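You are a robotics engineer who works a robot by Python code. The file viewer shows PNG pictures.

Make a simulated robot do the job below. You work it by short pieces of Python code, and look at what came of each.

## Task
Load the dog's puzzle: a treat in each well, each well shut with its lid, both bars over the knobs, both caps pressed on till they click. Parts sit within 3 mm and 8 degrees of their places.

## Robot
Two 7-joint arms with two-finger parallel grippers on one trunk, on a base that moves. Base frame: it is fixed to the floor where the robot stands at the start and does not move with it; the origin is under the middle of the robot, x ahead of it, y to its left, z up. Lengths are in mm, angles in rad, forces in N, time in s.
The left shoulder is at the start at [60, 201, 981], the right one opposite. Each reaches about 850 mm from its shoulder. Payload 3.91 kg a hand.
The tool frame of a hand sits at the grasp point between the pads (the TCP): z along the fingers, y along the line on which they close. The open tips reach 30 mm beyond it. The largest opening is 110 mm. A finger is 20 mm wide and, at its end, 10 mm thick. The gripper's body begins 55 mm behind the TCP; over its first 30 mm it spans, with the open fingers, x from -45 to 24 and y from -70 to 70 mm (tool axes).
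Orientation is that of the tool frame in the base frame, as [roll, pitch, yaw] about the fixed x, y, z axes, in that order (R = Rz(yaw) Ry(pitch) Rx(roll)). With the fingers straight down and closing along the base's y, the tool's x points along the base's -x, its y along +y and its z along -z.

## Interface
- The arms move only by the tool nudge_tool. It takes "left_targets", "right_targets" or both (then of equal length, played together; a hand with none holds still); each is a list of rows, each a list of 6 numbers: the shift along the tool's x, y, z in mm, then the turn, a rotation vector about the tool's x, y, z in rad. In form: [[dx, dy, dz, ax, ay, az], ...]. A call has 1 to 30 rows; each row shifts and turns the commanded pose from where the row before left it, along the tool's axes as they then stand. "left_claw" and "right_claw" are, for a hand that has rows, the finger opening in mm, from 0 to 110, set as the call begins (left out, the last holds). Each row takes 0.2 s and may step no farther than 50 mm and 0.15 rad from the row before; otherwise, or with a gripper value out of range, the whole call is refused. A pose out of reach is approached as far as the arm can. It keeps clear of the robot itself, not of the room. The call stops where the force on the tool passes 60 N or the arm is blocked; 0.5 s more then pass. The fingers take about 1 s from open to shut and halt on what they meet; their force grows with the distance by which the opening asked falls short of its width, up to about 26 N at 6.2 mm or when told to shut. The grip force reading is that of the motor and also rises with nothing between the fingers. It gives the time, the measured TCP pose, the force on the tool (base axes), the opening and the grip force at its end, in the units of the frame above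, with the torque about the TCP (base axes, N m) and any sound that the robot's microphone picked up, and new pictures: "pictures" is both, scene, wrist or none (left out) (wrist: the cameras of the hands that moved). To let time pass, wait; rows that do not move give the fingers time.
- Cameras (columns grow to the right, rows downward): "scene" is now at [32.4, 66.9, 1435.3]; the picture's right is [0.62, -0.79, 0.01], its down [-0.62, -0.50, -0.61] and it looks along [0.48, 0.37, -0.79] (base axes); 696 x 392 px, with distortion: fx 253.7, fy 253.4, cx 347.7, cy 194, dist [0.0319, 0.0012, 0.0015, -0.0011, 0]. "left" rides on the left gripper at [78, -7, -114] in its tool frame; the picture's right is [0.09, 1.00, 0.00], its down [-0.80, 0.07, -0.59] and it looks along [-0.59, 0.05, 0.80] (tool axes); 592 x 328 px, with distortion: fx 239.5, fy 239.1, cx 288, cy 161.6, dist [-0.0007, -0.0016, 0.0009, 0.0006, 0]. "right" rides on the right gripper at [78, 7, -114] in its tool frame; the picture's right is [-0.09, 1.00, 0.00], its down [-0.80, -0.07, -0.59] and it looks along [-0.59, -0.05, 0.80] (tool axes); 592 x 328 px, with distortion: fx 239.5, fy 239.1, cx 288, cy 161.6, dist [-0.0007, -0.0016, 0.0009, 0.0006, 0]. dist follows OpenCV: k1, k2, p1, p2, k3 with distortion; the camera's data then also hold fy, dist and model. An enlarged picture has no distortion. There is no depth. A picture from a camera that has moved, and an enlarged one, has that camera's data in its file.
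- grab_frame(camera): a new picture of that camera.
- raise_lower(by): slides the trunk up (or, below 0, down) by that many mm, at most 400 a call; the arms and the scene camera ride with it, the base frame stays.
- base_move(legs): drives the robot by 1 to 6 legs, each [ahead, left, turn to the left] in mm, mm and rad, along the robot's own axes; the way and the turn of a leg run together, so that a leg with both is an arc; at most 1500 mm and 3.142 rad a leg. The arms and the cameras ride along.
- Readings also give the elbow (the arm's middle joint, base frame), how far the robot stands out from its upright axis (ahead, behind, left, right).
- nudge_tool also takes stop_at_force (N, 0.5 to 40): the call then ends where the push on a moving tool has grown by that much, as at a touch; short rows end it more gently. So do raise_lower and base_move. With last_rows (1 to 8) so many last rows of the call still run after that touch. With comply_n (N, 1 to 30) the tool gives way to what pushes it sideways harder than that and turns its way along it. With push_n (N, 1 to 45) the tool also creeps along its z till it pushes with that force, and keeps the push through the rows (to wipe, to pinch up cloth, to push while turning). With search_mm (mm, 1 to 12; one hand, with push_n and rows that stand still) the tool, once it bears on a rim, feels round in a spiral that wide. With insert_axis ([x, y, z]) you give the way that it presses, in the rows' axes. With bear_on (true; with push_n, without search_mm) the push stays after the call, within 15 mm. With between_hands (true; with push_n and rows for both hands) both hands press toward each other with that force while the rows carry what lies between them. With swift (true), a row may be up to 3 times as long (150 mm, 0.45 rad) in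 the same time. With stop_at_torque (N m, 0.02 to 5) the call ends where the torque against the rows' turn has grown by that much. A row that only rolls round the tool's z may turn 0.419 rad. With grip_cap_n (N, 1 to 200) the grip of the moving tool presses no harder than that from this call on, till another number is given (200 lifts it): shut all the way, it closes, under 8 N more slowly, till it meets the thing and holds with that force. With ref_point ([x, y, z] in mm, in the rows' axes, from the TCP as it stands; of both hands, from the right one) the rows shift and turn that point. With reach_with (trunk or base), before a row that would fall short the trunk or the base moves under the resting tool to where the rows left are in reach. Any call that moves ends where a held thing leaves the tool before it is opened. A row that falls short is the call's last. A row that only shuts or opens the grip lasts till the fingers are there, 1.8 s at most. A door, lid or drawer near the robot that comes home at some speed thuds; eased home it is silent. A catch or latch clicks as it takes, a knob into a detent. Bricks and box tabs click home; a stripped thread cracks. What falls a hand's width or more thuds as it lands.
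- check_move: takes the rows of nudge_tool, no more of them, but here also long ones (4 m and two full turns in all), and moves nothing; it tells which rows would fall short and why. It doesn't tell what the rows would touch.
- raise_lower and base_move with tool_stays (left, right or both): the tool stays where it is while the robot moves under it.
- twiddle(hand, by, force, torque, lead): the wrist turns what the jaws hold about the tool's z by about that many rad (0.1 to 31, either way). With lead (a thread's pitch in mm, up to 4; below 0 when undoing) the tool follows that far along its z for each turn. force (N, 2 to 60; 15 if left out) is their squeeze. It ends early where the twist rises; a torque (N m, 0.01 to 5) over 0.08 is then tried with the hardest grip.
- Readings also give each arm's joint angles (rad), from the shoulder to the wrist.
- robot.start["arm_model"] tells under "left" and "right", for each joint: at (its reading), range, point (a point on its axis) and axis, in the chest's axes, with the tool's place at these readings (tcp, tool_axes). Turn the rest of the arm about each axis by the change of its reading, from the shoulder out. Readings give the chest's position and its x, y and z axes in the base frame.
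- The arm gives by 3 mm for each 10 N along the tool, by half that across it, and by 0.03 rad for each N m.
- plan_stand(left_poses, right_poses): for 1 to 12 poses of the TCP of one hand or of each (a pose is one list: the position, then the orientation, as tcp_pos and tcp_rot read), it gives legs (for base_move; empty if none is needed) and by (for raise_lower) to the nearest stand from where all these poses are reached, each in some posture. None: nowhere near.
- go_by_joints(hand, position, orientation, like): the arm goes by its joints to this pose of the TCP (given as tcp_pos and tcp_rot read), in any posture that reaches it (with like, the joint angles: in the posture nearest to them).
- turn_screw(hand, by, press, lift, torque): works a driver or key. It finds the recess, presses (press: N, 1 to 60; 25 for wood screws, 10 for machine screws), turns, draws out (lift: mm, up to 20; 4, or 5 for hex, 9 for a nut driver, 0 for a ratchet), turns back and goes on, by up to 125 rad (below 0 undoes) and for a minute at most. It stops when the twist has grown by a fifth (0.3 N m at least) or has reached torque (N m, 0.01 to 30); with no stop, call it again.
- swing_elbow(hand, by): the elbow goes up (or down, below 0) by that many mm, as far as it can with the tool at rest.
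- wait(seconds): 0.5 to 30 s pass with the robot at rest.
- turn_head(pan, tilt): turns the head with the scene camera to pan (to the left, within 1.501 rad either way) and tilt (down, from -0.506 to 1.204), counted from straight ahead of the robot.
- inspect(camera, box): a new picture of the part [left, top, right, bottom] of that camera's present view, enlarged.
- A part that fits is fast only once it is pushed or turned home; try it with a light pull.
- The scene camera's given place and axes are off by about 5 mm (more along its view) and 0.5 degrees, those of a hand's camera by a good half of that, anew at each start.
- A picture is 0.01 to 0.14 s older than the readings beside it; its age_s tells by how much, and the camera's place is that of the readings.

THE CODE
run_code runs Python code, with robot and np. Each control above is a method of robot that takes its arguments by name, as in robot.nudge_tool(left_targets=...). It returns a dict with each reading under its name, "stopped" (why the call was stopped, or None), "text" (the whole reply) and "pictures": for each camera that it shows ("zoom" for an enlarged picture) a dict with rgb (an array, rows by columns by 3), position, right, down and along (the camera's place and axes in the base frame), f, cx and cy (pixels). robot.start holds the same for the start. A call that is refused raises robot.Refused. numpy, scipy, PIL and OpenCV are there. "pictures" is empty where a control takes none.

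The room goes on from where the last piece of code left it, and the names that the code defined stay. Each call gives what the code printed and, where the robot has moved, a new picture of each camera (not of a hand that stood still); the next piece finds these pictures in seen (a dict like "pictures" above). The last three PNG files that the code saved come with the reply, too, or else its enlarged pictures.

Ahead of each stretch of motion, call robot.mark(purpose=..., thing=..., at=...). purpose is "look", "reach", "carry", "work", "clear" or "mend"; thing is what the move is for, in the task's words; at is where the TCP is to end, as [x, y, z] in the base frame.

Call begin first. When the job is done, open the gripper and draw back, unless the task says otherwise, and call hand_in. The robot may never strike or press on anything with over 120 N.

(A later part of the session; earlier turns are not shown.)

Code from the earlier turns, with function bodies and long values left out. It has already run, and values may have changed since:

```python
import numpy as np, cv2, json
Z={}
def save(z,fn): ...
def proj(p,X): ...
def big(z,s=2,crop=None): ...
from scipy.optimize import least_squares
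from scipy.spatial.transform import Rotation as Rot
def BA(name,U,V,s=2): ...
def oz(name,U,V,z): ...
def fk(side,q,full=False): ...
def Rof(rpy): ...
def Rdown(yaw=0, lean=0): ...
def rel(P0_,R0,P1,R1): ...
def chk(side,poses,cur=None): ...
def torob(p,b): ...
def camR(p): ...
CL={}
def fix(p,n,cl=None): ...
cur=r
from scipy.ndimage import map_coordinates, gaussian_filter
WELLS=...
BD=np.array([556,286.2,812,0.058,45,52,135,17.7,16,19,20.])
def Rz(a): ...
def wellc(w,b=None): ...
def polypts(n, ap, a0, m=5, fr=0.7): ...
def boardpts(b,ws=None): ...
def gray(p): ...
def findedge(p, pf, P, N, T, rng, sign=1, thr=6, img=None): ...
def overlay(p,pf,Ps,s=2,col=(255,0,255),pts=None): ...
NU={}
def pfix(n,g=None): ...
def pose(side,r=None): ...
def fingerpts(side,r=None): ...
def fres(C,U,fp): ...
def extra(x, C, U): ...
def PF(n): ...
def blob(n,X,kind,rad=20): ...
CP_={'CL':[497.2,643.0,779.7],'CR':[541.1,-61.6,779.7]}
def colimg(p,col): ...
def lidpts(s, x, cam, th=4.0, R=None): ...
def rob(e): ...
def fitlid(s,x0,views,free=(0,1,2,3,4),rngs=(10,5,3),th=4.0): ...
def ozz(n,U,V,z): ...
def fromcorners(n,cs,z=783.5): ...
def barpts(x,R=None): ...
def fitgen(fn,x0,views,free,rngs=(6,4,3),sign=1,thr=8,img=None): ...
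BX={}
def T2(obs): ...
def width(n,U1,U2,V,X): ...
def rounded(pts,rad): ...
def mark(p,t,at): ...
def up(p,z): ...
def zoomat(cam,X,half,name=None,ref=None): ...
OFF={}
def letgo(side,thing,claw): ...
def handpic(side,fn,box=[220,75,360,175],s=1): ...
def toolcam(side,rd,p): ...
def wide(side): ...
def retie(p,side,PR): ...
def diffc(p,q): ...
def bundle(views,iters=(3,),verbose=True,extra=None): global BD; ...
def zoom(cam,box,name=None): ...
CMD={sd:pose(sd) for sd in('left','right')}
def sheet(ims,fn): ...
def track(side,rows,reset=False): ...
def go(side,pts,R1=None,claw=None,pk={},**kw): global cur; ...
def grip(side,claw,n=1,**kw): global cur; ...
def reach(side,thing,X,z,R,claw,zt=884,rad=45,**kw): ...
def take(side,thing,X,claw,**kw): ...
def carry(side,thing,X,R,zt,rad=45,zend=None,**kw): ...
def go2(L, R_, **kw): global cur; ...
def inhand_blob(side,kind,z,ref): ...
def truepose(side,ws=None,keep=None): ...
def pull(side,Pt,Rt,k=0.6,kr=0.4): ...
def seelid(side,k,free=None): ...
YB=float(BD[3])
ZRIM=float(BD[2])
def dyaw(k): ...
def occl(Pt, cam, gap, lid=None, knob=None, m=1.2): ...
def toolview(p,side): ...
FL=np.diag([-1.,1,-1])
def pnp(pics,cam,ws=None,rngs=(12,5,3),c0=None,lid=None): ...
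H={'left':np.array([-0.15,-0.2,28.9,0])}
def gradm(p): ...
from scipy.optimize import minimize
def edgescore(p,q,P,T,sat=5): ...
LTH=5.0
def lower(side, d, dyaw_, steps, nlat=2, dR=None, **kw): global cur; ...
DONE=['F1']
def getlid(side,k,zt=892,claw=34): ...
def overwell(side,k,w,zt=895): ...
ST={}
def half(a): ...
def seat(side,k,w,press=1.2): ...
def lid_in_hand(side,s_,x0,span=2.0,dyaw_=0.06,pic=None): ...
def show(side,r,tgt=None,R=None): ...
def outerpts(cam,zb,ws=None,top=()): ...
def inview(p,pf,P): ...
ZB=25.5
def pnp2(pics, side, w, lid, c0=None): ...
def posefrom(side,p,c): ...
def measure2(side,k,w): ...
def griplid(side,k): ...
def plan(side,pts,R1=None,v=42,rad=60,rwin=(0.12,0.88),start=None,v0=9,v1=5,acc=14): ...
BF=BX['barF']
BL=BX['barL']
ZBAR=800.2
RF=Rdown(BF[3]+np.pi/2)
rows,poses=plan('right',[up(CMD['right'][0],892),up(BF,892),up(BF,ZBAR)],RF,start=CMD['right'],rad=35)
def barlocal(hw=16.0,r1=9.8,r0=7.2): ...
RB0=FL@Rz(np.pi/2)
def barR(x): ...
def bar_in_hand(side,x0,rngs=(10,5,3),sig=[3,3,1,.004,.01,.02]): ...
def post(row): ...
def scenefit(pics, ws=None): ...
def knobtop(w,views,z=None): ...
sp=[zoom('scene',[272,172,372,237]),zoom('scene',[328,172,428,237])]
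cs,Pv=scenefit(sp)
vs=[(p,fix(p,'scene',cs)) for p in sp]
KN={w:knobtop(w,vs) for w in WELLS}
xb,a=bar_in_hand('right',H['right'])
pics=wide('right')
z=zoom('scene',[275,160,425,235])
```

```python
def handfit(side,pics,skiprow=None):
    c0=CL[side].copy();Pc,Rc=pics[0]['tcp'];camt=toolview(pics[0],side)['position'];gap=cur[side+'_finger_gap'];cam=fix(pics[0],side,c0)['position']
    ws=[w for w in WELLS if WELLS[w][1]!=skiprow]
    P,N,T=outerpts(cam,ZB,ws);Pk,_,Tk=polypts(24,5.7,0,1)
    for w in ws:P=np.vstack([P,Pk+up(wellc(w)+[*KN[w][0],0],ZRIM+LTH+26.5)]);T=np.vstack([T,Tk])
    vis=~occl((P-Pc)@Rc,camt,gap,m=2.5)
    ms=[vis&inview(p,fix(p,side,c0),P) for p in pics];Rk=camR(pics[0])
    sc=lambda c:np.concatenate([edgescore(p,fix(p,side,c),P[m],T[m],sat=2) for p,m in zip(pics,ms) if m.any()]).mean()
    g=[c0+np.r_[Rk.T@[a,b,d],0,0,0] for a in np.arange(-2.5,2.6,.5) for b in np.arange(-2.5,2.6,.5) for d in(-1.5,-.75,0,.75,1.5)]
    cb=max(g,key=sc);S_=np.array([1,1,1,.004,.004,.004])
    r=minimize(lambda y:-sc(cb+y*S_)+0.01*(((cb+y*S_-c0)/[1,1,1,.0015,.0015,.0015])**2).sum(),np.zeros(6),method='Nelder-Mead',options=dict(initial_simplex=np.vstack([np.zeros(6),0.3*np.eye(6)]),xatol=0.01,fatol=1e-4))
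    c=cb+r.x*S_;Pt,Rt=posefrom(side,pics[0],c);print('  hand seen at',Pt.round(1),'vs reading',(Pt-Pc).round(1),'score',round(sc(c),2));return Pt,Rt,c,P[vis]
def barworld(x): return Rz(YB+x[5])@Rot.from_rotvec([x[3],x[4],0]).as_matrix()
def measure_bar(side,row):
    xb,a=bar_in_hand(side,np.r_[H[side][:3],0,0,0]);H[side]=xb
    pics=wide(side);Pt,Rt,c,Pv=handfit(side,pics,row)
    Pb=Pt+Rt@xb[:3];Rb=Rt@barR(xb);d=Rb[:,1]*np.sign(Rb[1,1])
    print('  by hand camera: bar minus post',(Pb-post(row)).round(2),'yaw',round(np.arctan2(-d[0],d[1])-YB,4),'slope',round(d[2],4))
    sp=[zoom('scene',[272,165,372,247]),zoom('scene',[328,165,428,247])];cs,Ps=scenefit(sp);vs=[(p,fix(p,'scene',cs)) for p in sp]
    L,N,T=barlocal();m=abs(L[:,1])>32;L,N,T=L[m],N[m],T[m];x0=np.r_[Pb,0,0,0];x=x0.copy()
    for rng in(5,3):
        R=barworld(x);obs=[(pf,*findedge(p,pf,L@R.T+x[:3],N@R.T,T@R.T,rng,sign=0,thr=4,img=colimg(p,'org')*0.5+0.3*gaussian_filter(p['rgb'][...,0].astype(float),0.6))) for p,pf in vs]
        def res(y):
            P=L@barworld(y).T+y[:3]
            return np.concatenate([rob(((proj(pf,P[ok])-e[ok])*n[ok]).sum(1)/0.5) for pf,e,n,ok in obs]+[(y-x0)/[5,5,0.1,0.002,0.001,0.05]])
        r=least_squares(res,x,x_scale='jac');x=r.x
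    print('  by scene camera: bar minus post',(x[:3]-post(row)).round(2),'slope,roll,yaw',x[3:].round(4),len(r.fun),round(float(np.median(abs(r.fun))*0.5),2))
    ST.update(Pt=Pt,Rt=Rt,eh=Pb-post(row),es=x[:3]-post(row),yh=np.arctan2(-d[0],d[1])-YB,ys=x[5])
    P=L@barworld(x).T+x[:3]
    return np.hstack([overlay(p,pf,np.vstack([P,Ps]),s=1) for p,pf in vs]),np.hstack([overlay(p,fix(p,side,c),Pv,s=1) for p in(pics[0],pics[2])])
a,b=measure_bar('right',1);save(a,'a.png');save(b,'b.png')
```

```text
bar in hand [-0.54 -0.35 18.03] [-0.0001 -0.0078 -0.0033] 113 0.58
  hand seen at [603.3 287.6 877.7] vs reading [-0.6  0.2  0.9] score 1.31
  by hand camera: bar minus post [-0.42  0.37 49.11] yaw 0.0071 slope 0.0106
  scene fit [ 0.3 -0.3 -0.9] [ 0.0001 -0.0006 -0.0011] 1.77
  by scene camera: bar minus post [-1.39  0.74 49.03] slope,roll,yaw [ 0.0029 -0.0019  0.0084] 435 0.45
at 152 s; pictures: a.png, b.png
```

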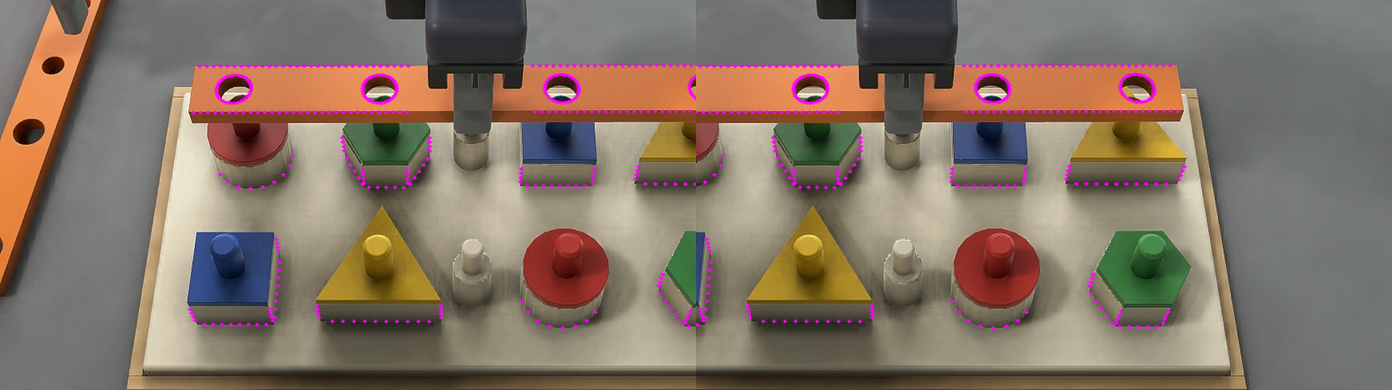

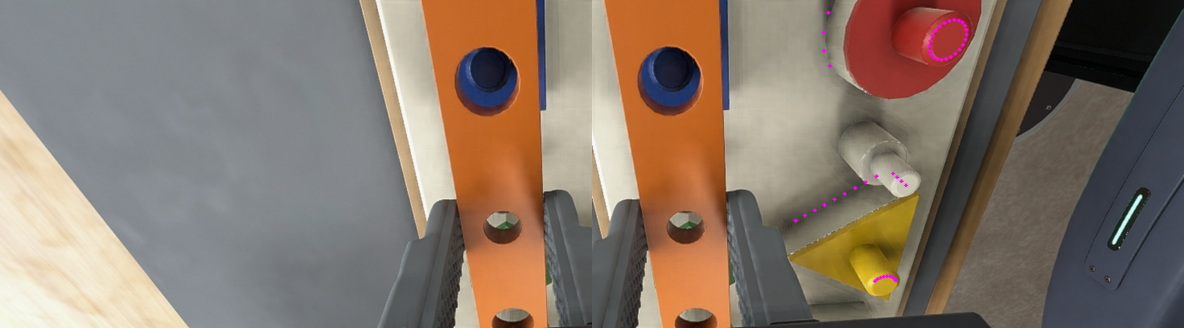

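```python
pull('right',ST['Pt'],ST['Rt'],k=0.4,kr=0.3)
mark('carry','bar',CMD['right'][0]+[0.6,-0.6,-32])
lower('right',[0.6,-0.6],-0.009,[1,1.5,2,2.5,3,3.5,4,4,4,3,2,1.5,1],stop_at_force=5)
print(cur['right_ft_torque'])
a,b=measure_bar('right',1);save(b,'b.png')
z=zoom('scene',[275,160,425,235]);save(big(z),'a.png')
```

```text
right t=155.0 pos=[604.8 286.4 846.1] gap=31.6 grip=25.4 F=[0.3, -0.3, -0.4] err=[ 0.5 -0.4  2.2] rerr=[-0.001  0.001  0.   ] stopped in row 13 (right hand): the force on the tool changed by as much as was asked; the commanded pose now lies on the row's line, as far along as the tool got
[-0.07, 0.0, -0.01]
  bar in hand [-0.49 -0.36 18.57] [-0.0003  0.0054 -0.0003] 90 0.53
  hand seen at [604.6 285.5 844.6] vs reading [-0.2 -0.9 -1.5] score 1.26
  by hand camera: bar minus post [ 0.93 -1.87 15.4 ] yaw -0.0074 slope -0.0075
  scene fit [ 0.2  0.2 -0.4] [-0.0001  0.     -0.0004] 1.68
  by scene camera: bar minus post [ 1.28 -1.27 15.46] slope,roll,yaw [-0.0008  0.0004 -0.0022] 376 0.47
at 155 s; pictures: scene, right, b.png, a.png
```

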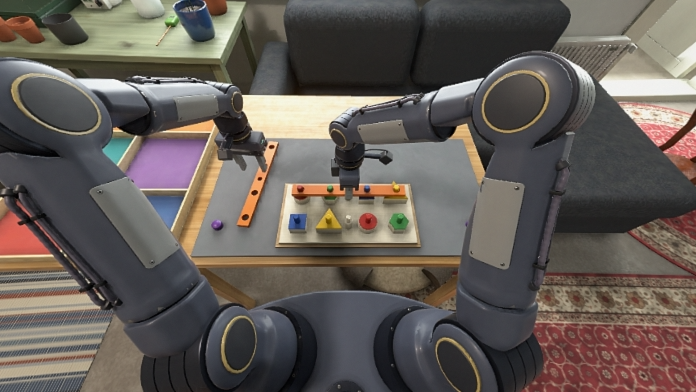

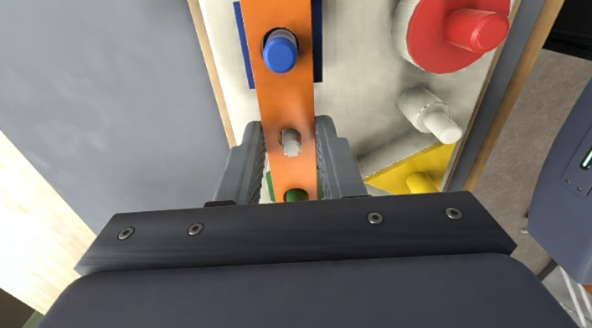

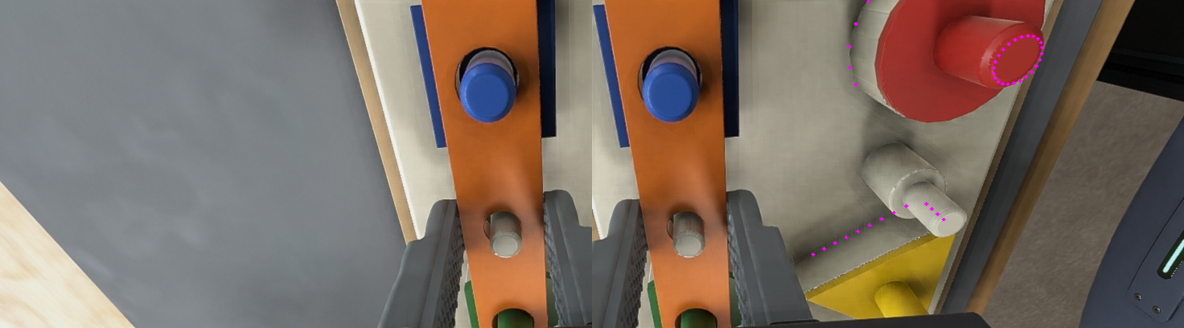

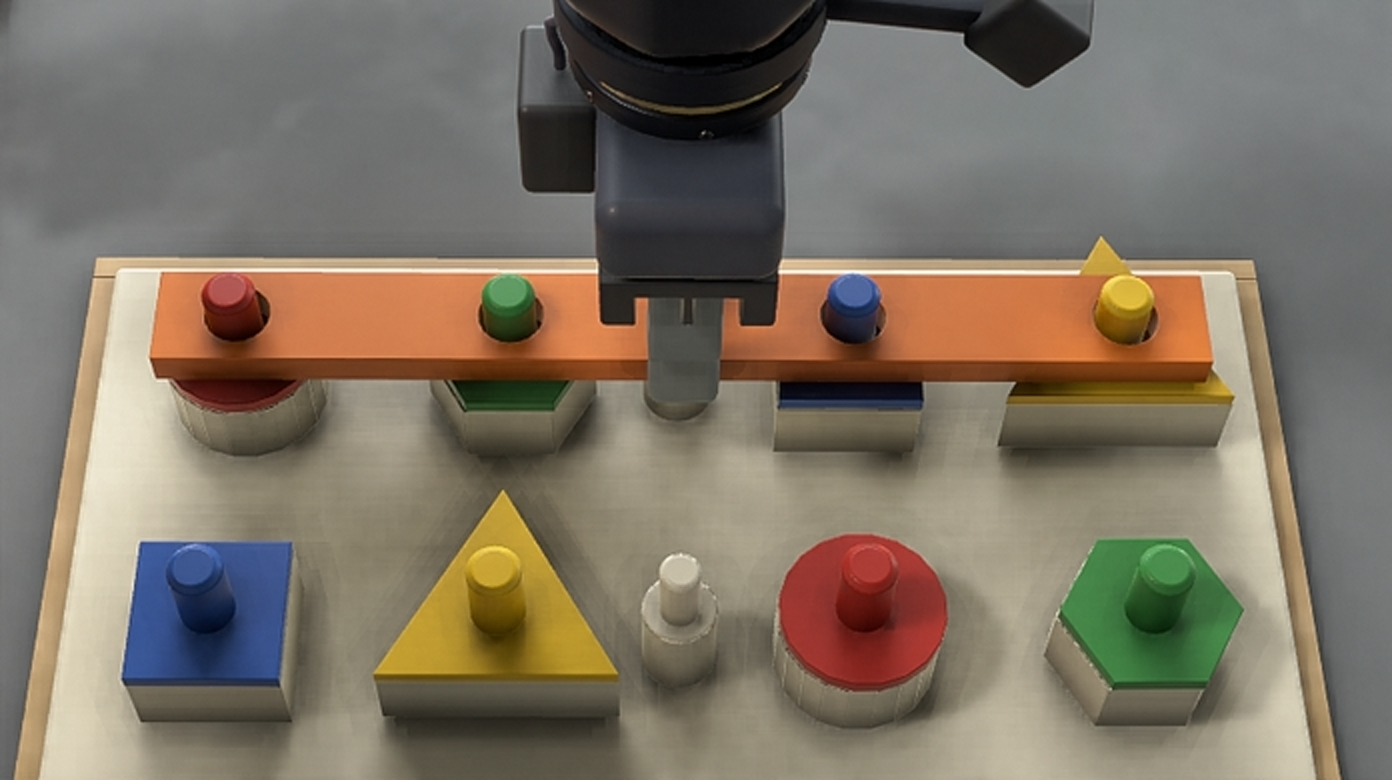

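```python
z=zoom('left',[190,0,390,190]);x,n_,e=fitgen(barpts,BL,[(z,fix(z,'left'))],(0,1,3),rngs=(10,4,3));print('bar seen',x.round(3),n_,e)
d=x[:2]-pose('left')[0][:2];tgt=0.5*(CMD['left'][0][:2]+d)+0.5*BL[:2];print(tgt,CMD['left'][0],pose('left')[0])
letgo('right','bar',46)
CR=CP_['CR'];mark('reach','bar',up(tgt,799.8))
go2(dict(pts=[up(tgt,799.8)],R=Rdown(BL[3]+np.pi/2),delay=8),
    dict(pts=[up(CMD['right'][0],892),up(CR,892),up(CR,850)],R=Rdown(YB),claw=44,pk=dict(rad=30)))
mark('reach','bar',CMD['left'][0]);grip('left',22)
xb,a=bar_in_hand('left',np.array([0,0,np.mean([CMD['left'][0][2],pose('left')[0][2]])-783.1,0,0,0]));save(a,'a.png');H['left']=xb
z=zoom('scene',[275,160,425,235]);save(big(z),'b.png')
z=zoom('right',[240,75,340,135]);save(big(z),'c.png')
```

```text
bar seen [658.603 565.107 783.029  -1.625   9.739   7.164] 75 0.19
[658.82232771 564.34472261] [658.67381171 564.85708545 860.02      ] [658.3 566.2 859.4]
right t=156.0 pos=[604.6 286.7 846. ] gap=45.6 grip=0.0 F=[0.0, 0.0, -0.1] err=[-0.2  0.3 -0.1] rerr=[-0.001  0.001  0.   ]
left t=160.3 pos=[659.7 565.1 798.6] gap=50.0 grip=0.2 F=[-0.5, 1.3, 1.3] err=[ 0.9  0.8 -1.2] rerr=[-0.005  0.003  0.002]
right t=160.3 pos=[541.4 -63.4 847.2] gap=43.8 grip=0.0 F=[-0.2, -0.3, -1.1] err=[ 0.3 -1.8 -2.8] rerr=[ 0.004 -0.004 -0.002]
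left t=161.1 pos=[659.6 565.1 799.5] gap=31.9 grip=25.7 F=[-0.2, 0.1, 1.5] err=[ 0.6  0.6 -0.1] rerr=[-0.004  0.003  0.002]
  bar in hand [ 0.73 -0.11 15.82] [ 0.0001 -0.0093  0.0018] 112 0.31
at 161 s; pictures: scene, right, left, a.png, b.png, c.png
```

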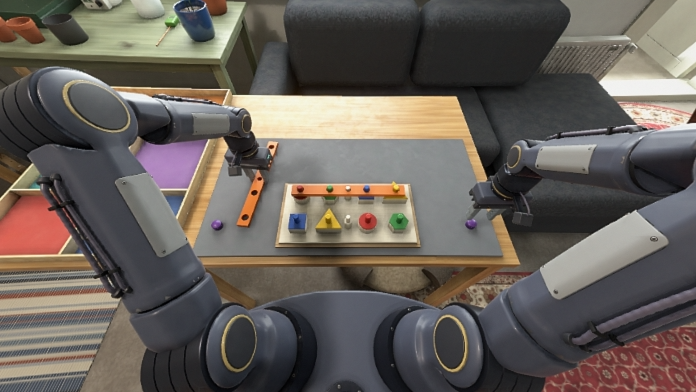

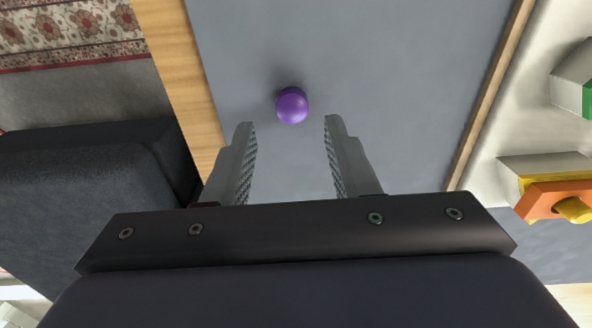

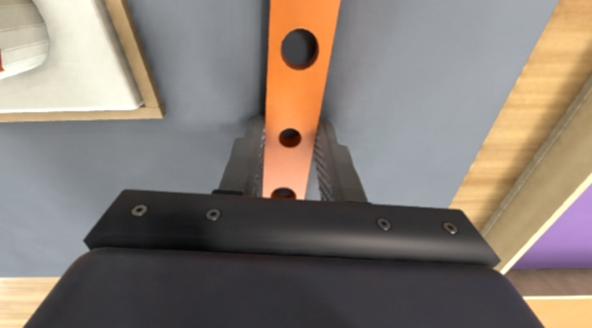

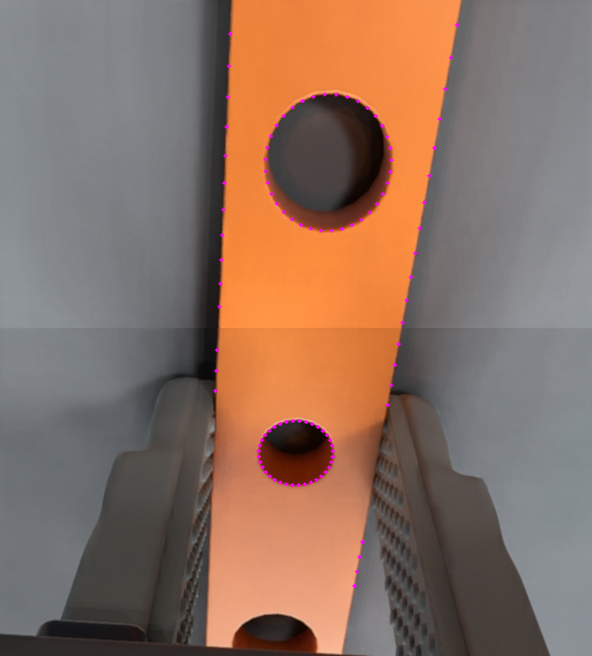

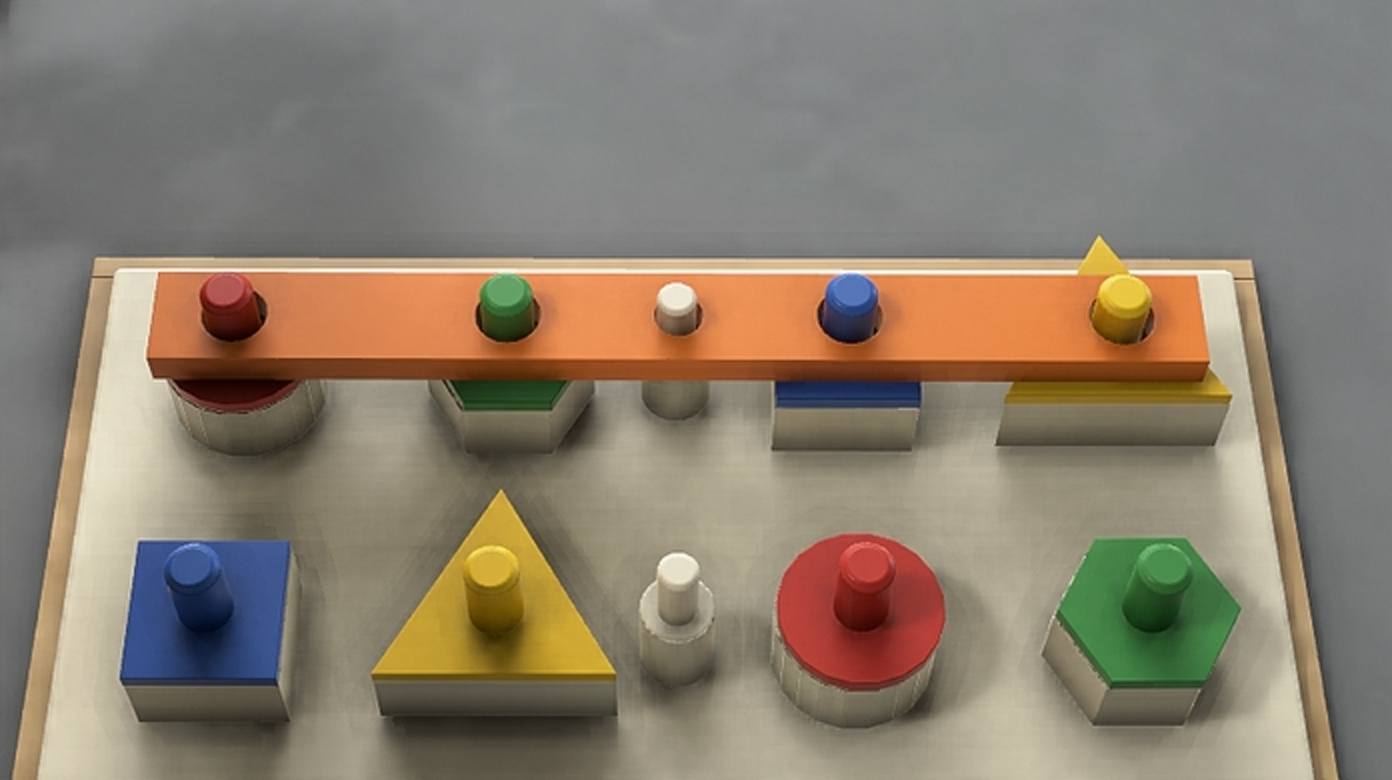

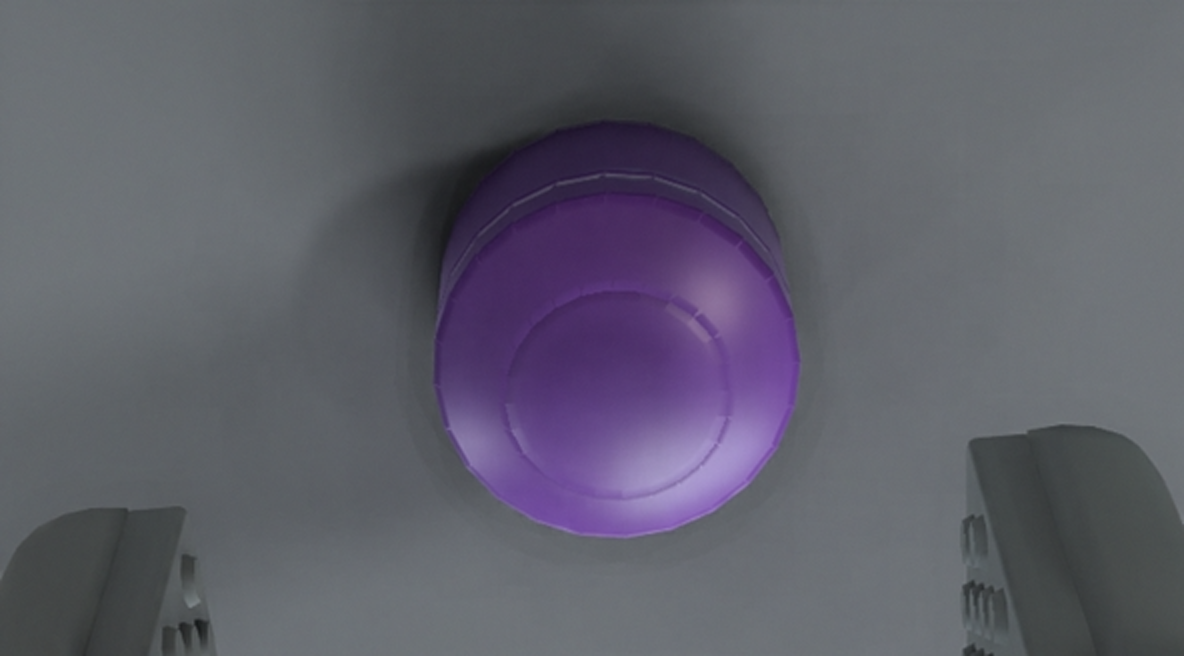

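```python
OFF['left']=H['left'][:3].copy()
RN=Rdown(YB-np.pi/2+0.002);T=up(post(-1)+[-0.3,-0.2,0],858)-RN@OFF['left']
pk=dict(rad=40,rwin=(0.17,0.93))
pts=[up(CMD['left'][0],888),up(T,888),T]
rows,_=plan('left',pts,RN,start=CMD['left'],**pk);print(len(rows),robot.check_move(left_targets=rows)['text'])
mark('carry','bar',T);go('left',pts,RN,pk=pk)
a,b=measure_bar('left',-1);save(a,'a.png');save(b,'b.png')
```

```text
18 every row is in reach
left t=165.2 pos=[512.5 280.7 873.7] gap=31.9 grip=25.5 F=[0.2, 0.0, -1.0] err=[ 0.5 -0.9 -0.1] rerr=[-0.006  0.003 -0.002]
  bar in hand [ 0.76  0.26 16.88] [ 0.001  -0.0026 -0.0009] 95 0.54
  hand seen at [512.2 281.  874.7] vs reading [-0.3  0.3  1. ] score 1.58
  by hand camera: bar minus post [ 0.22 -0.86 47.21] yaw 0.0011 slope -0.0086
  scene fit [ 0.7  0.3 -1.2] [-0.0002  0.0003 -0.0004] 1.79
  by scene camera: bar minus post [-0.22 -1.38 47.19] slope,roll,yaw [-0.0003 -0.0017  0.0057] 423 0.43
at 165 s; pictures: scene, left, a.png, b.png
```

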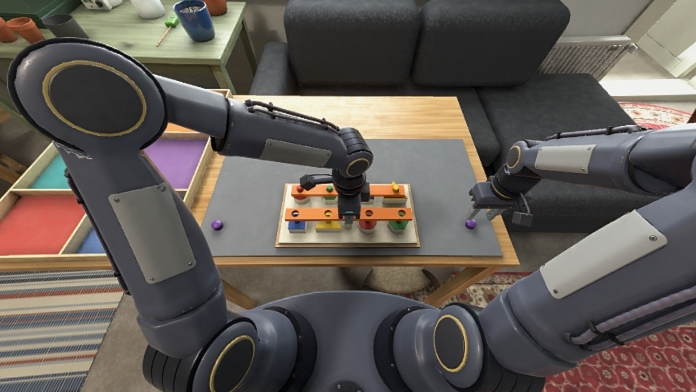

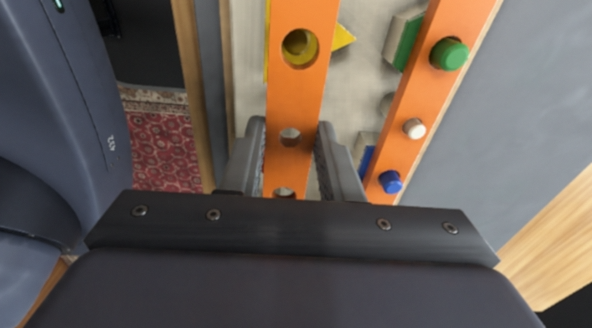

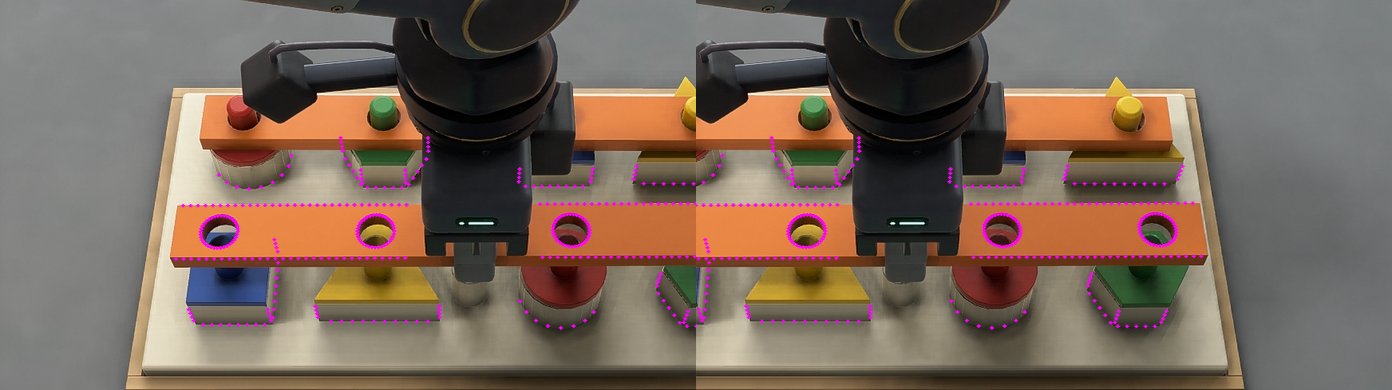

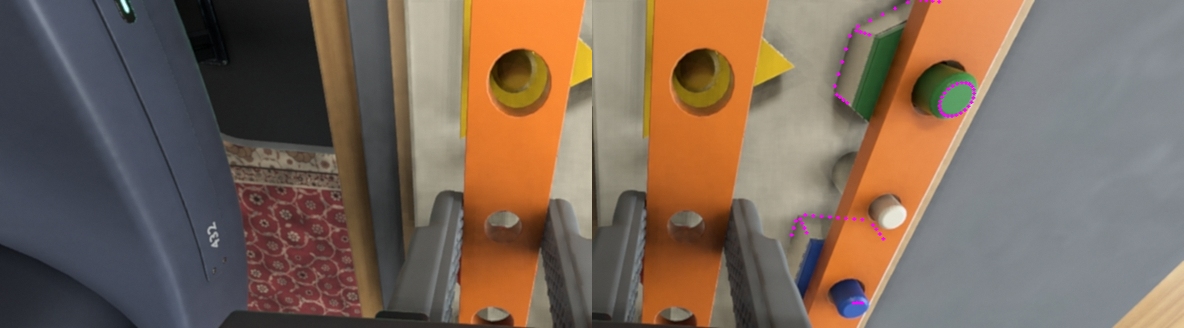

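```python
pull('left',ST['Pt'],ST['Rt'],k=0.4,kr=0.3)
mark('carry','bar',CMD['left'][0]+[-0.4,0.6,-31])
lower('left',[-0.4,0.6],-0.001,[1,1.5,2,2.5,3,3.5,4,4,3.5,3,2,1.2,0.8],stop_at_force=5)
print(cur['left_ft_torque'])
a,b=measure_bar('left',-1);save(b,'b.png')
z=zoom('scene',[275,170,425,245]);save(big(z),'a.png')
```

```text
left t=168.5 pos=[510.4 282.5 844.8] gap=31.9 grip=25.9 F=[-0.3, -0.1, 0.7] err=[-1.3  0.6  2.6] rerr=[0.004 0.002 0.001] stopped in row 13 (left hand): the force on the tool changed by as much as was asked; the commanded pose now lies on the row's line, as far along as the tool got
[0.17, -0.01, -0.04]
  bar in hand [ 0.86  0.2  16.73] [ 0.0007 -0.0043 -0.0012] 81 0.48
  hand seen at [510.4 281.6 844.9] vs reading [-0.  -0.9  0.1] score 1.59
  by hand camera: bar minus post [-1.62 -0.03 17.6 ] yaw 0.0028 slope -0.0026
  scene fit [ 0.4  0.2 -1. ] [-0.0001  0.0002  0.0003] 1.53
  by scene camera: bar minus post [-1.98 -0.21 17.67] slope,roll,yaw [-0.0023 -0.002   0.0012] 362 0.42
at 169 s; pictures: scene, left, b.png, a.png
```

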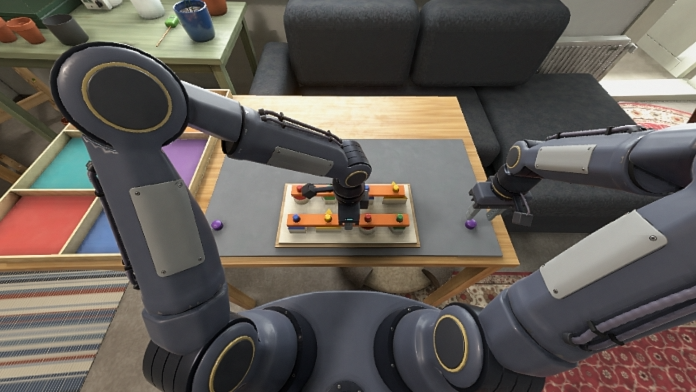

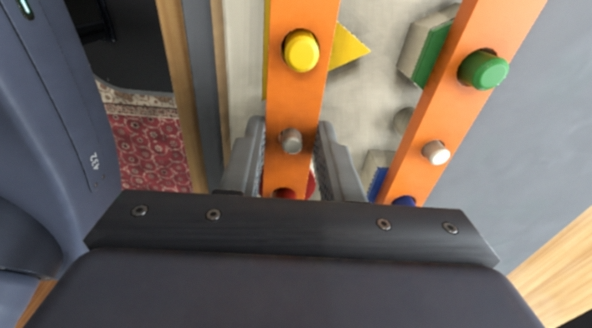

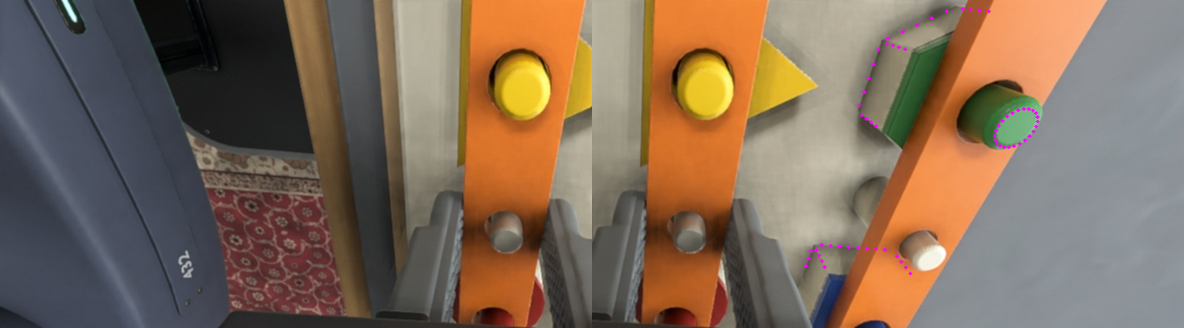

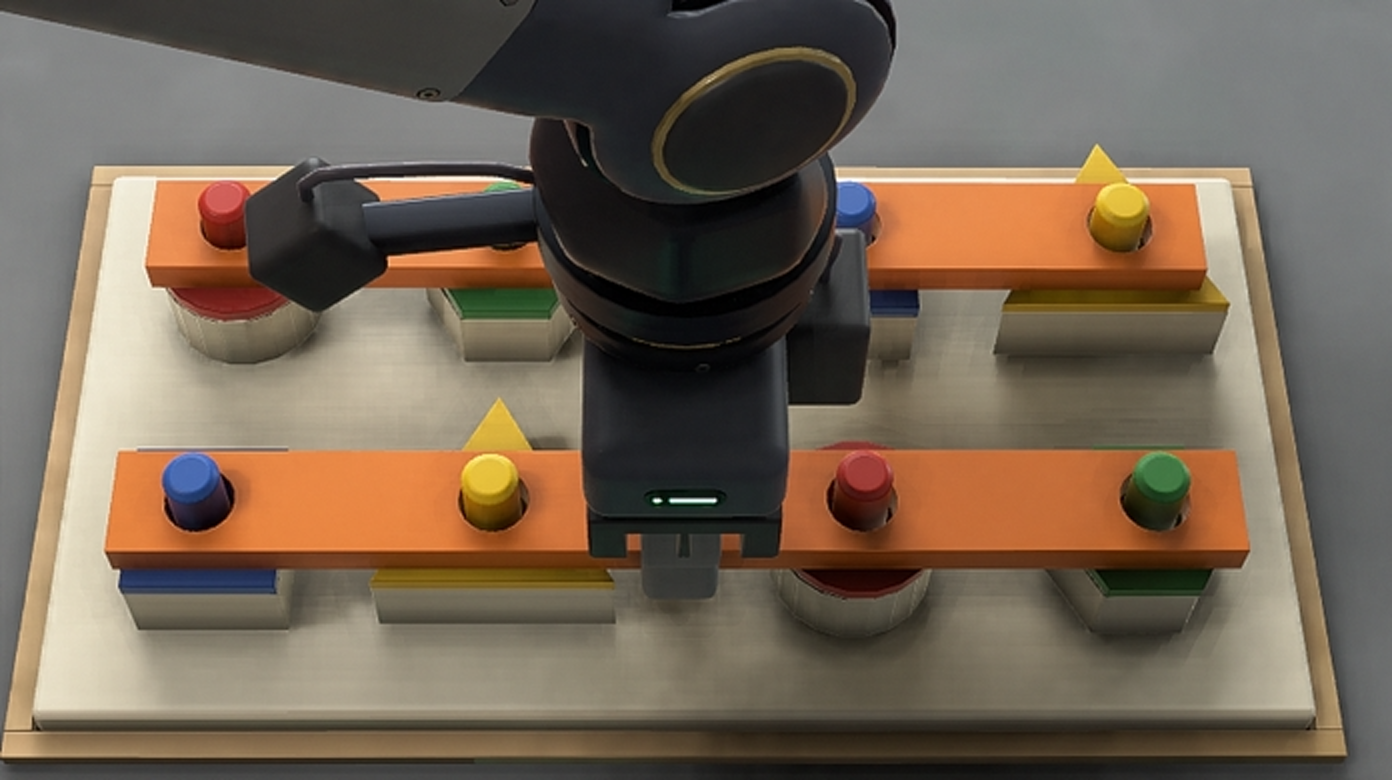

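```python
zc=zoom('right',[240,75,340,135],'cr');pfc=fix(zc,'right')
def ring(c,r,n=60):
    P,N,T=polypts(n,r,0,1);return P+c,N,T
def fitring(views,c0,r0,z0,part,free_c=True,span=1.6):
    def sc(y):
        o=[]
        for p,pf,off in views:
            P,N,T=ring(np.array([c0[0]+y[0]+off[0],c0[1]+y[1]+off[1],z0+y[3]]),r0+y[2]);f=((pf['position']-P)*N).sum(1)
            m=(f>0) if part=='near' else np.ones(len(P),bool)
            o.append(edgescore(p,pf,P[m],T[m],sat=2).mean())
        return np.mean(o)
    return sc
# the hand view alone: centre of the shoulder ring for a few heights
for zt in(785,787,789):
    sc=fitring([(zc,pfc,(0,0))],CR,13,zt,'all')
    y=max([np.array([a,b,r_,0]) for a in np.arange(-2.5,2.6,.15) for b in np.arange(-2.5,2.6,.15) for r_ in np.arange(-.8,.5,.1)],key=sc);print(zt,y.round(2),round(sc(y),2))
vs=[(Z[n],PF(n),(0,0)) for n in('s6','s13','r1','l4')]
for nm,r0,z0,part in(('shoulder',13,787,'all'),('inner',7.5,790,'all'),('groove',13,782,'near'),('foot',13,771.5,'near')):
    sc=fitring(vs,CR,r0,z0,part)
    y=max([np.array([0,0,r_,d]) for r_ in np.arange(-1,1,.1) for d in np.arange(-2.5,2.6,.2)],key=sc);print(nm,round(r0+y[2],2),round(z0+y[3],2),round(sc(y),2))
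print(pose('right')[0],CMD['right'][0])
save(overlay(Z['s13'],PF('s13'),np.vstack([ring(up(CR,787),13,30)[0],ring(up(CR,771.1),13,30)[0]]),s=4)[800:1200,1700:2200],'a.png')
```

```text
785 [ 1.7  -1.15  0.1   0.  ] 1.78
787 [ 0.8 -1.3 -0.   0. ] 1.79
789 [-0.1 -1.3 -0.2  0. ] 1.79
shoulder 12.7 787.1 2.15
inner 8.4 792.5 1.11
groove 12.0 784.5 1.82
foot 12.6 771.4 2.42
[541.8 -65.6 847.9] [541.16 -61.96 849.44]
at 169 s; pictures: a.png
```

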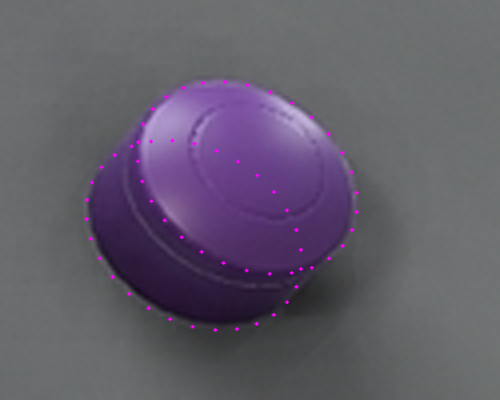

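```python
def cap_in_hand(side,x0,span=2.5):
    # x0: centre of the shoulder ring in tool axes
    z=zoom(side,[240,90,340,170]);q=toolview(z,side);gap=cur[side+'_finger_gap'];cam=q['position'];x0=np.array(x0,float)
    P,N,T=ring(np.zeros(3),12.9,90);fr=((cam-P-x0)*N).sum(1)/np.linalg.norm(cam-x0)>0.2
    A=np.vstack([P,P[fr]+[0,0,16]]);TT=np.vstack([T,T[fr]]);m=~occl(A+x0,cam,gap,m=0.3)
    sc=lambda y:edgescore(z,q,A[m]+x0+y,TT[m],sat=2).mean()
    y=max([np.array([a,b,0]) for a in np.arange(-span,span+.01,.1) for b in np.arange(-.8,.81,.1)],key=sc)
    print('  cap in hand',(x0+y).round(2),round(sc(y),2),m.sum());return x0+y,overlay(z,q,A[m]+x0+y,s=2)
pull('left',ST['Pt'],ST['Rt'],k=0.5,kr=0.3)
letgo('left','bar',46)
CLp=CP_['CL'];tgt=[541.2,-60.4,801.8];mark('reach','cap',tgt)
go2(dict(pts=[up(CMD['left'][0],892),up(CLp,892),up(CLp,848)],R=Rdown(YB),claw=44,pk=dict(rad=30)),
    dict(pts=[tgt],R=Rdown(YB),delay=10))
z1=pose('right')[0][2]
mark('reach','cap',CMD['right'][0]);grip('right',15)
zs=np.mean([z1,pose('right')[0][2],CMD['right'][0][2]])-787.1
x,a=cap_in_hand('right',[0,0,zs]);H['right']=x;save(a,'a.png')
sp=[zoom('scene',[272,172,372,245]),zoom('scene',[328,172,428,245])];cs,Pv=scenefit(sp);vs=[(p,fix(p,'scene',cs)) for p in sp]
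for row in(1,-1):
    Pk,_,Tk=polypts(24,4.6,0,1);c=up(post(row),838.0)
    sc=lambda d:np.mean([edgescore(p,pf,Pk*d[2]+c+[d[0],d[1],0],Tk,sat=2).mean() for p,pf in vs])
    d=max([(a,b,s_) for a in np.arange(-2,2.1,.2) for b in np.arange(-2,2.1,.2) for s_ in(0.9,1,1.1,1.2,1.3)],key=sc);print(row,np.round(d,2),round(sc(d),2))
z=zoom('scene',[298,172,398,232]);save(overlay(z,fix(z,'scene',cs),np.vstack([ring(up(post(r_),838),5.7,16)[0] for r_ in(1,-1)])),'b.png')
```

```text
left t=169.5 pos=[510.5 281.  843.2] gap=45.7 grip=0.1 F=[1.1, 0.0, -0.2] err=[ 0.1 -1.1 -1.7] rerr=[0.002 0.003 0.001]
left t=173.6 pos=[498.2 643.  847.7] gap=43.5 grip=0.0 F=[-0.1, -0.9, -0.5] err=[ 1.   0.  -0.3] rerr=[-0.005 -0.    -0.004]
right t=173.6 pos=[540.9 -62.2 800.1] gap=43.8 grip=0.0 F=[-0.3, -0.7, -0.6] err=[-0.3 -1.8 -1.7] rerr=[ 0.004 -0.004 -0.001]
right t=174.4 pos=[540.7 -62.3 800.6] gap=24.8 grip=25.5 F=[0.5, 0.7, 0.3] err=[-0.4 -1.5 -0.9] rerr=[ 0.001 -0.001 -0.002]
  cap in hand [-0.6  -0.2  13.56] 1.55 100
  scene fit [ 0.3  0.2 -0.6] [-0.0001 -0.     -0.    ] 1.85
1 [-0.4 -0.   1.3] 2.77
-1 [-0.2 -0.   1.3] 2.86
at 174 s; pictures: scene, right, left, a.png, b.png
```

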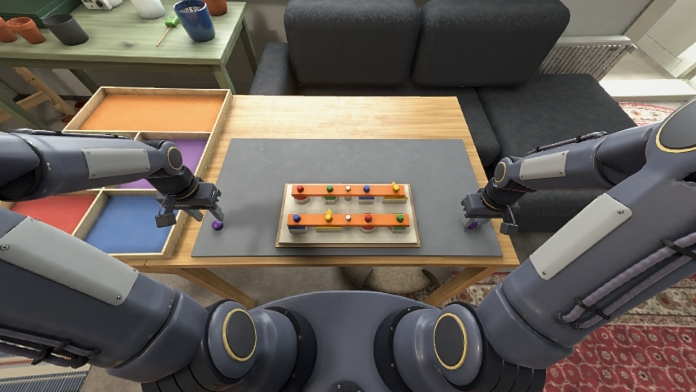

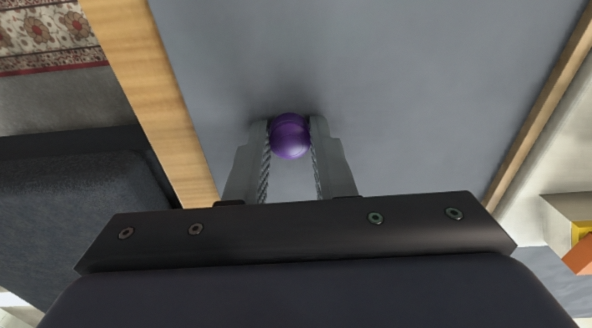

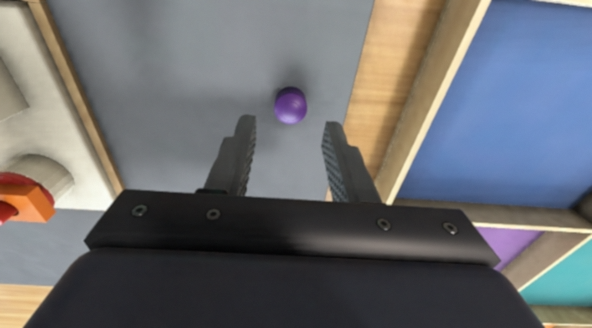

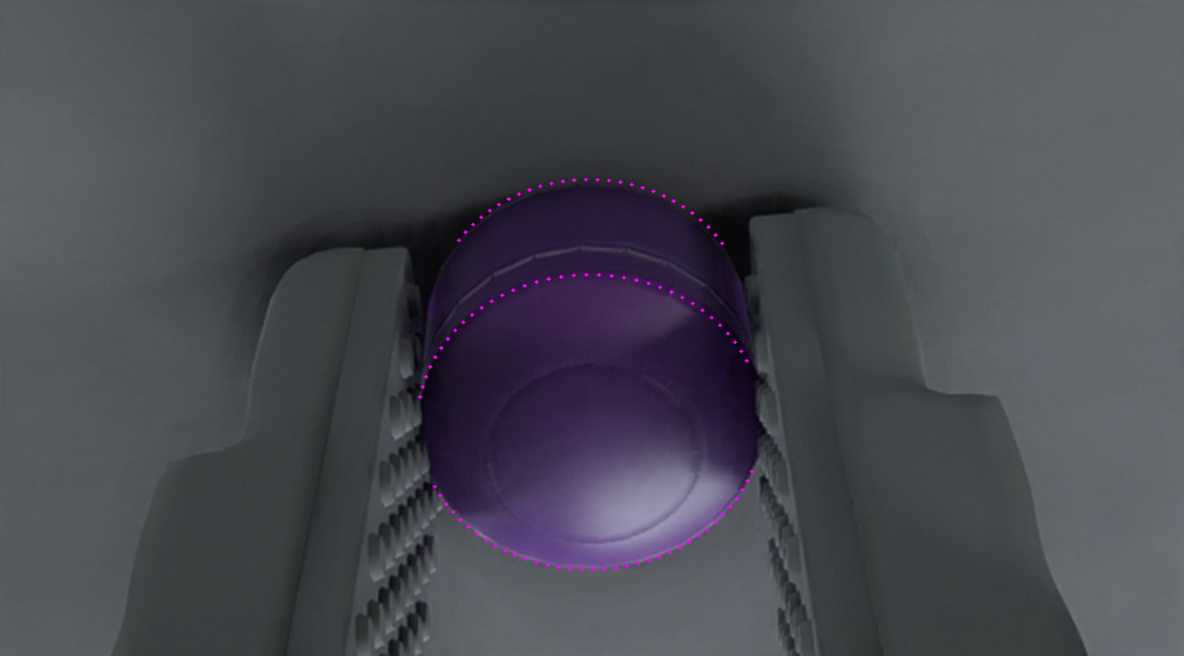

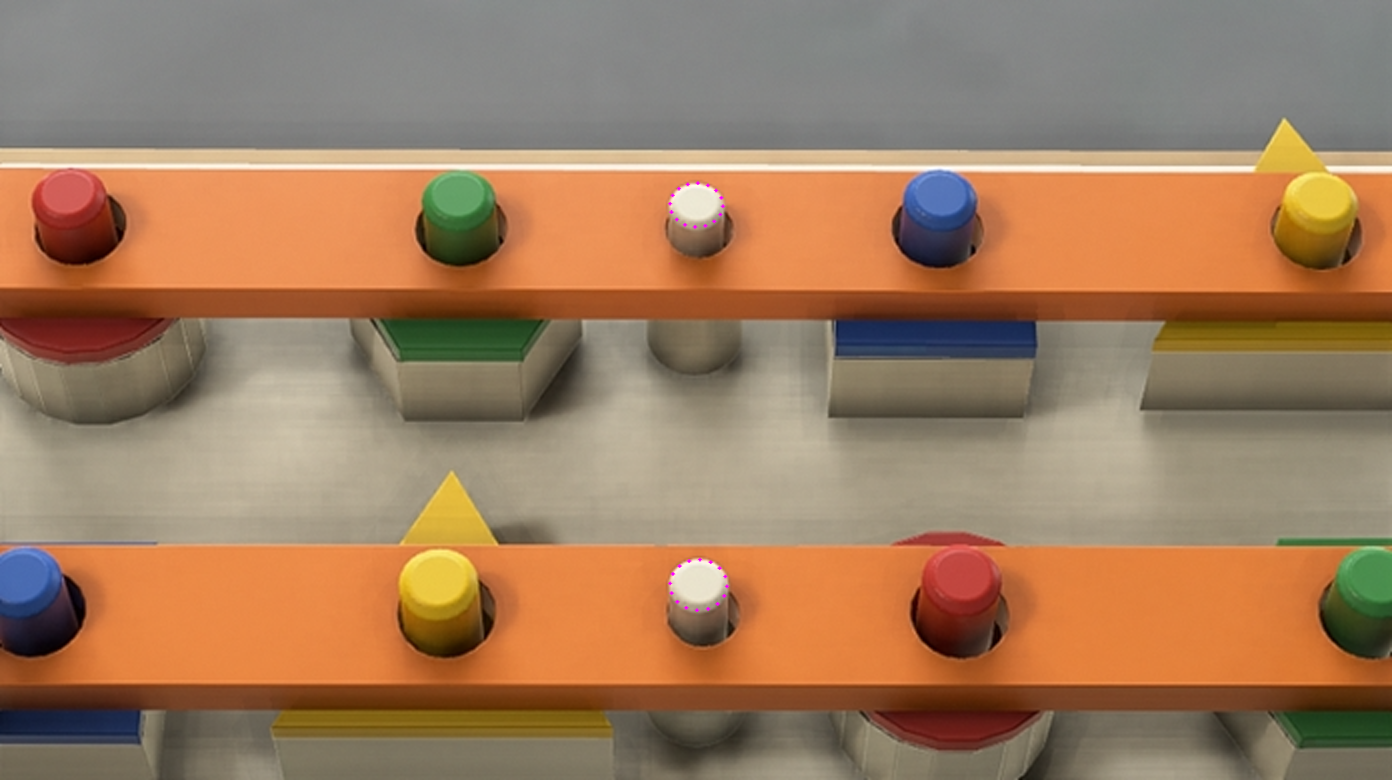

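```python
KN={w:knobtop(w,vs) for w in WELLS};print(KN)
def handfit2(side,pics):
    c0=CL[side].copy();Pc,Rc=pics[0]['tcp'];camt=toolview(pics[0],side)['position'];gap=cur[side+'_finger_gap'];cam=fix(pics[0],side,c0)['position']
    ws=[w for w in WELLS if abs(wellc(w)[0]-Pc[0])<40]
    P,N,T=outerpts(cam,ZB,ws)
    # hidden by the bars?
    hid=np.zeros(len(P),bool)
    for zz in(815.6,827.6):
        X=P+(cam-P)*((zz-P[:,2])/(cam[2]-P[:,2]))[:,None];Lc=(X-BD[:3])@Rz(BD[3]);hid|=(abs(abs(Lc[:,0])-46)<19)&(abs(Lc[:,1])<163)
    P,T=P[~hid],T[~hid];Pk,_,Tk=polypts(24,5.7,0,1)
    for w in ws:P=np.vstack([P,Pk+up(wellc(w)+[*KN[w][0],0],ZRIM+LTH+26.5)]);T=np.vstack([T,Tk])
    vis=~occl((P-Pc)@Rc,camt,gap,m=2.5)
    ms=[vis&inview(p,fix(p,side,c0),P) for p in pics];Rk=camR(pics[0])
    sc=lambda c:np.concatenate([edgescore(p,fix(p,side,c),P[m],T[m],sat=2) for p,m in zip(pics,ms) if m.any()]).mean()
    g=[c0+np.r_[Rk.T@[a,b,d],0,0,0] for a in np.arange(-2.5,2.6,.5) for b in np.arange(-2.5,2.6,.5) for d in(-2.25,-1.5,-.75,0,.75,1.5,2.25)]
    cb=max(g,key=sc);S_=np.array([1,1,1,.004,.004,.004])
    r=minimize(lambda y:-sc(cb+y*S_)+0.01*(((cb+y*S_-c0)/[1,1,1,.0015,.0015,.0015])**2).sum(),np.zeros(6),method='Nelder-Mead',options=dict(initial_simplex=np.vstack([np.zeros(6),0.3*np.eye(6)]),xatol=0.01,fatol=1e-4))
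    c=cb+r.x*S_;Pt,Rt=posefrom(side,pics[0],c);print('  hand seen at',Pt.round(1),'vs reading',(Pt-Pc).round(1),'score',round(sc(c),2));return Pt,Rt,c,P[vis]
def measure_cap(side,row):
    x,a=cap_in_hand(side,H[side],span=1);H[side]=x
    pics=wide(side);Pt,Rt,c,Pv=handfit2(side,pics)
    e=Pt+Rt@(x+[0,0,16])-up(post(row),838);print('  cap foot minus post top',e.round(2),'tilt',Rt[:2,2].round(3));ST.update(e=e,Pt=Pt,Rt=Rt)
    return a,overlay(pics[1],fix(pics[1],side,c),np.vstack([Pv,ring(up(post(row),827.6),6,24)[0]]),s=2)
OFF['right']=H['right']+[0,0,16]
carry('right','cap',up(post(1)-[0.3,0,0],842),Rdown(YB),888,rad=45)
a,b=measure_cap('right',1);save(b,'a.png')
z=zoomat('scene',up(post(1),838),58,'g2');save(big(z),'b.png')
```

```text
{'N1': (array([-0.75,  0.6 ]), 2.16), 'N2': (array([-1.5, -0. ]), 1.93), 'N3': (array([-0.  , -1.05]), 1.84), 'N4': (array([-0.15, -0.9 ]), 2.04), 'F1': (array([ 0.6, -0.3]), 2.31), 'F2': (array([ 0.3 , -0.75]), 2.28), 'F3': (array([ 0.6 , -0.45]), 2.31), 'F4': (array([-0.6 ,  0.15]), 1.92)}
right t=177.6 pos=[603.3 288.3 870.3] gap=24.7 grip=25.9 F=[0.0, -1.0, -0.2] err=[ 0.3  0.3 -1.3] rerr=[ 0.002 -0.002 -0.002]
  cap in hand [-0.5  -0.   13.56] 1.83 101
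  hand seen at [603.2 288.6 870.3] vs reading [-0.1  0.3  0. ] score 1.86
  cap foot minus post top [-0.25  0.85  2.76] tilt [0.001 0.002]
at 178 s; pictures: scene, right, a.png, b.png
```

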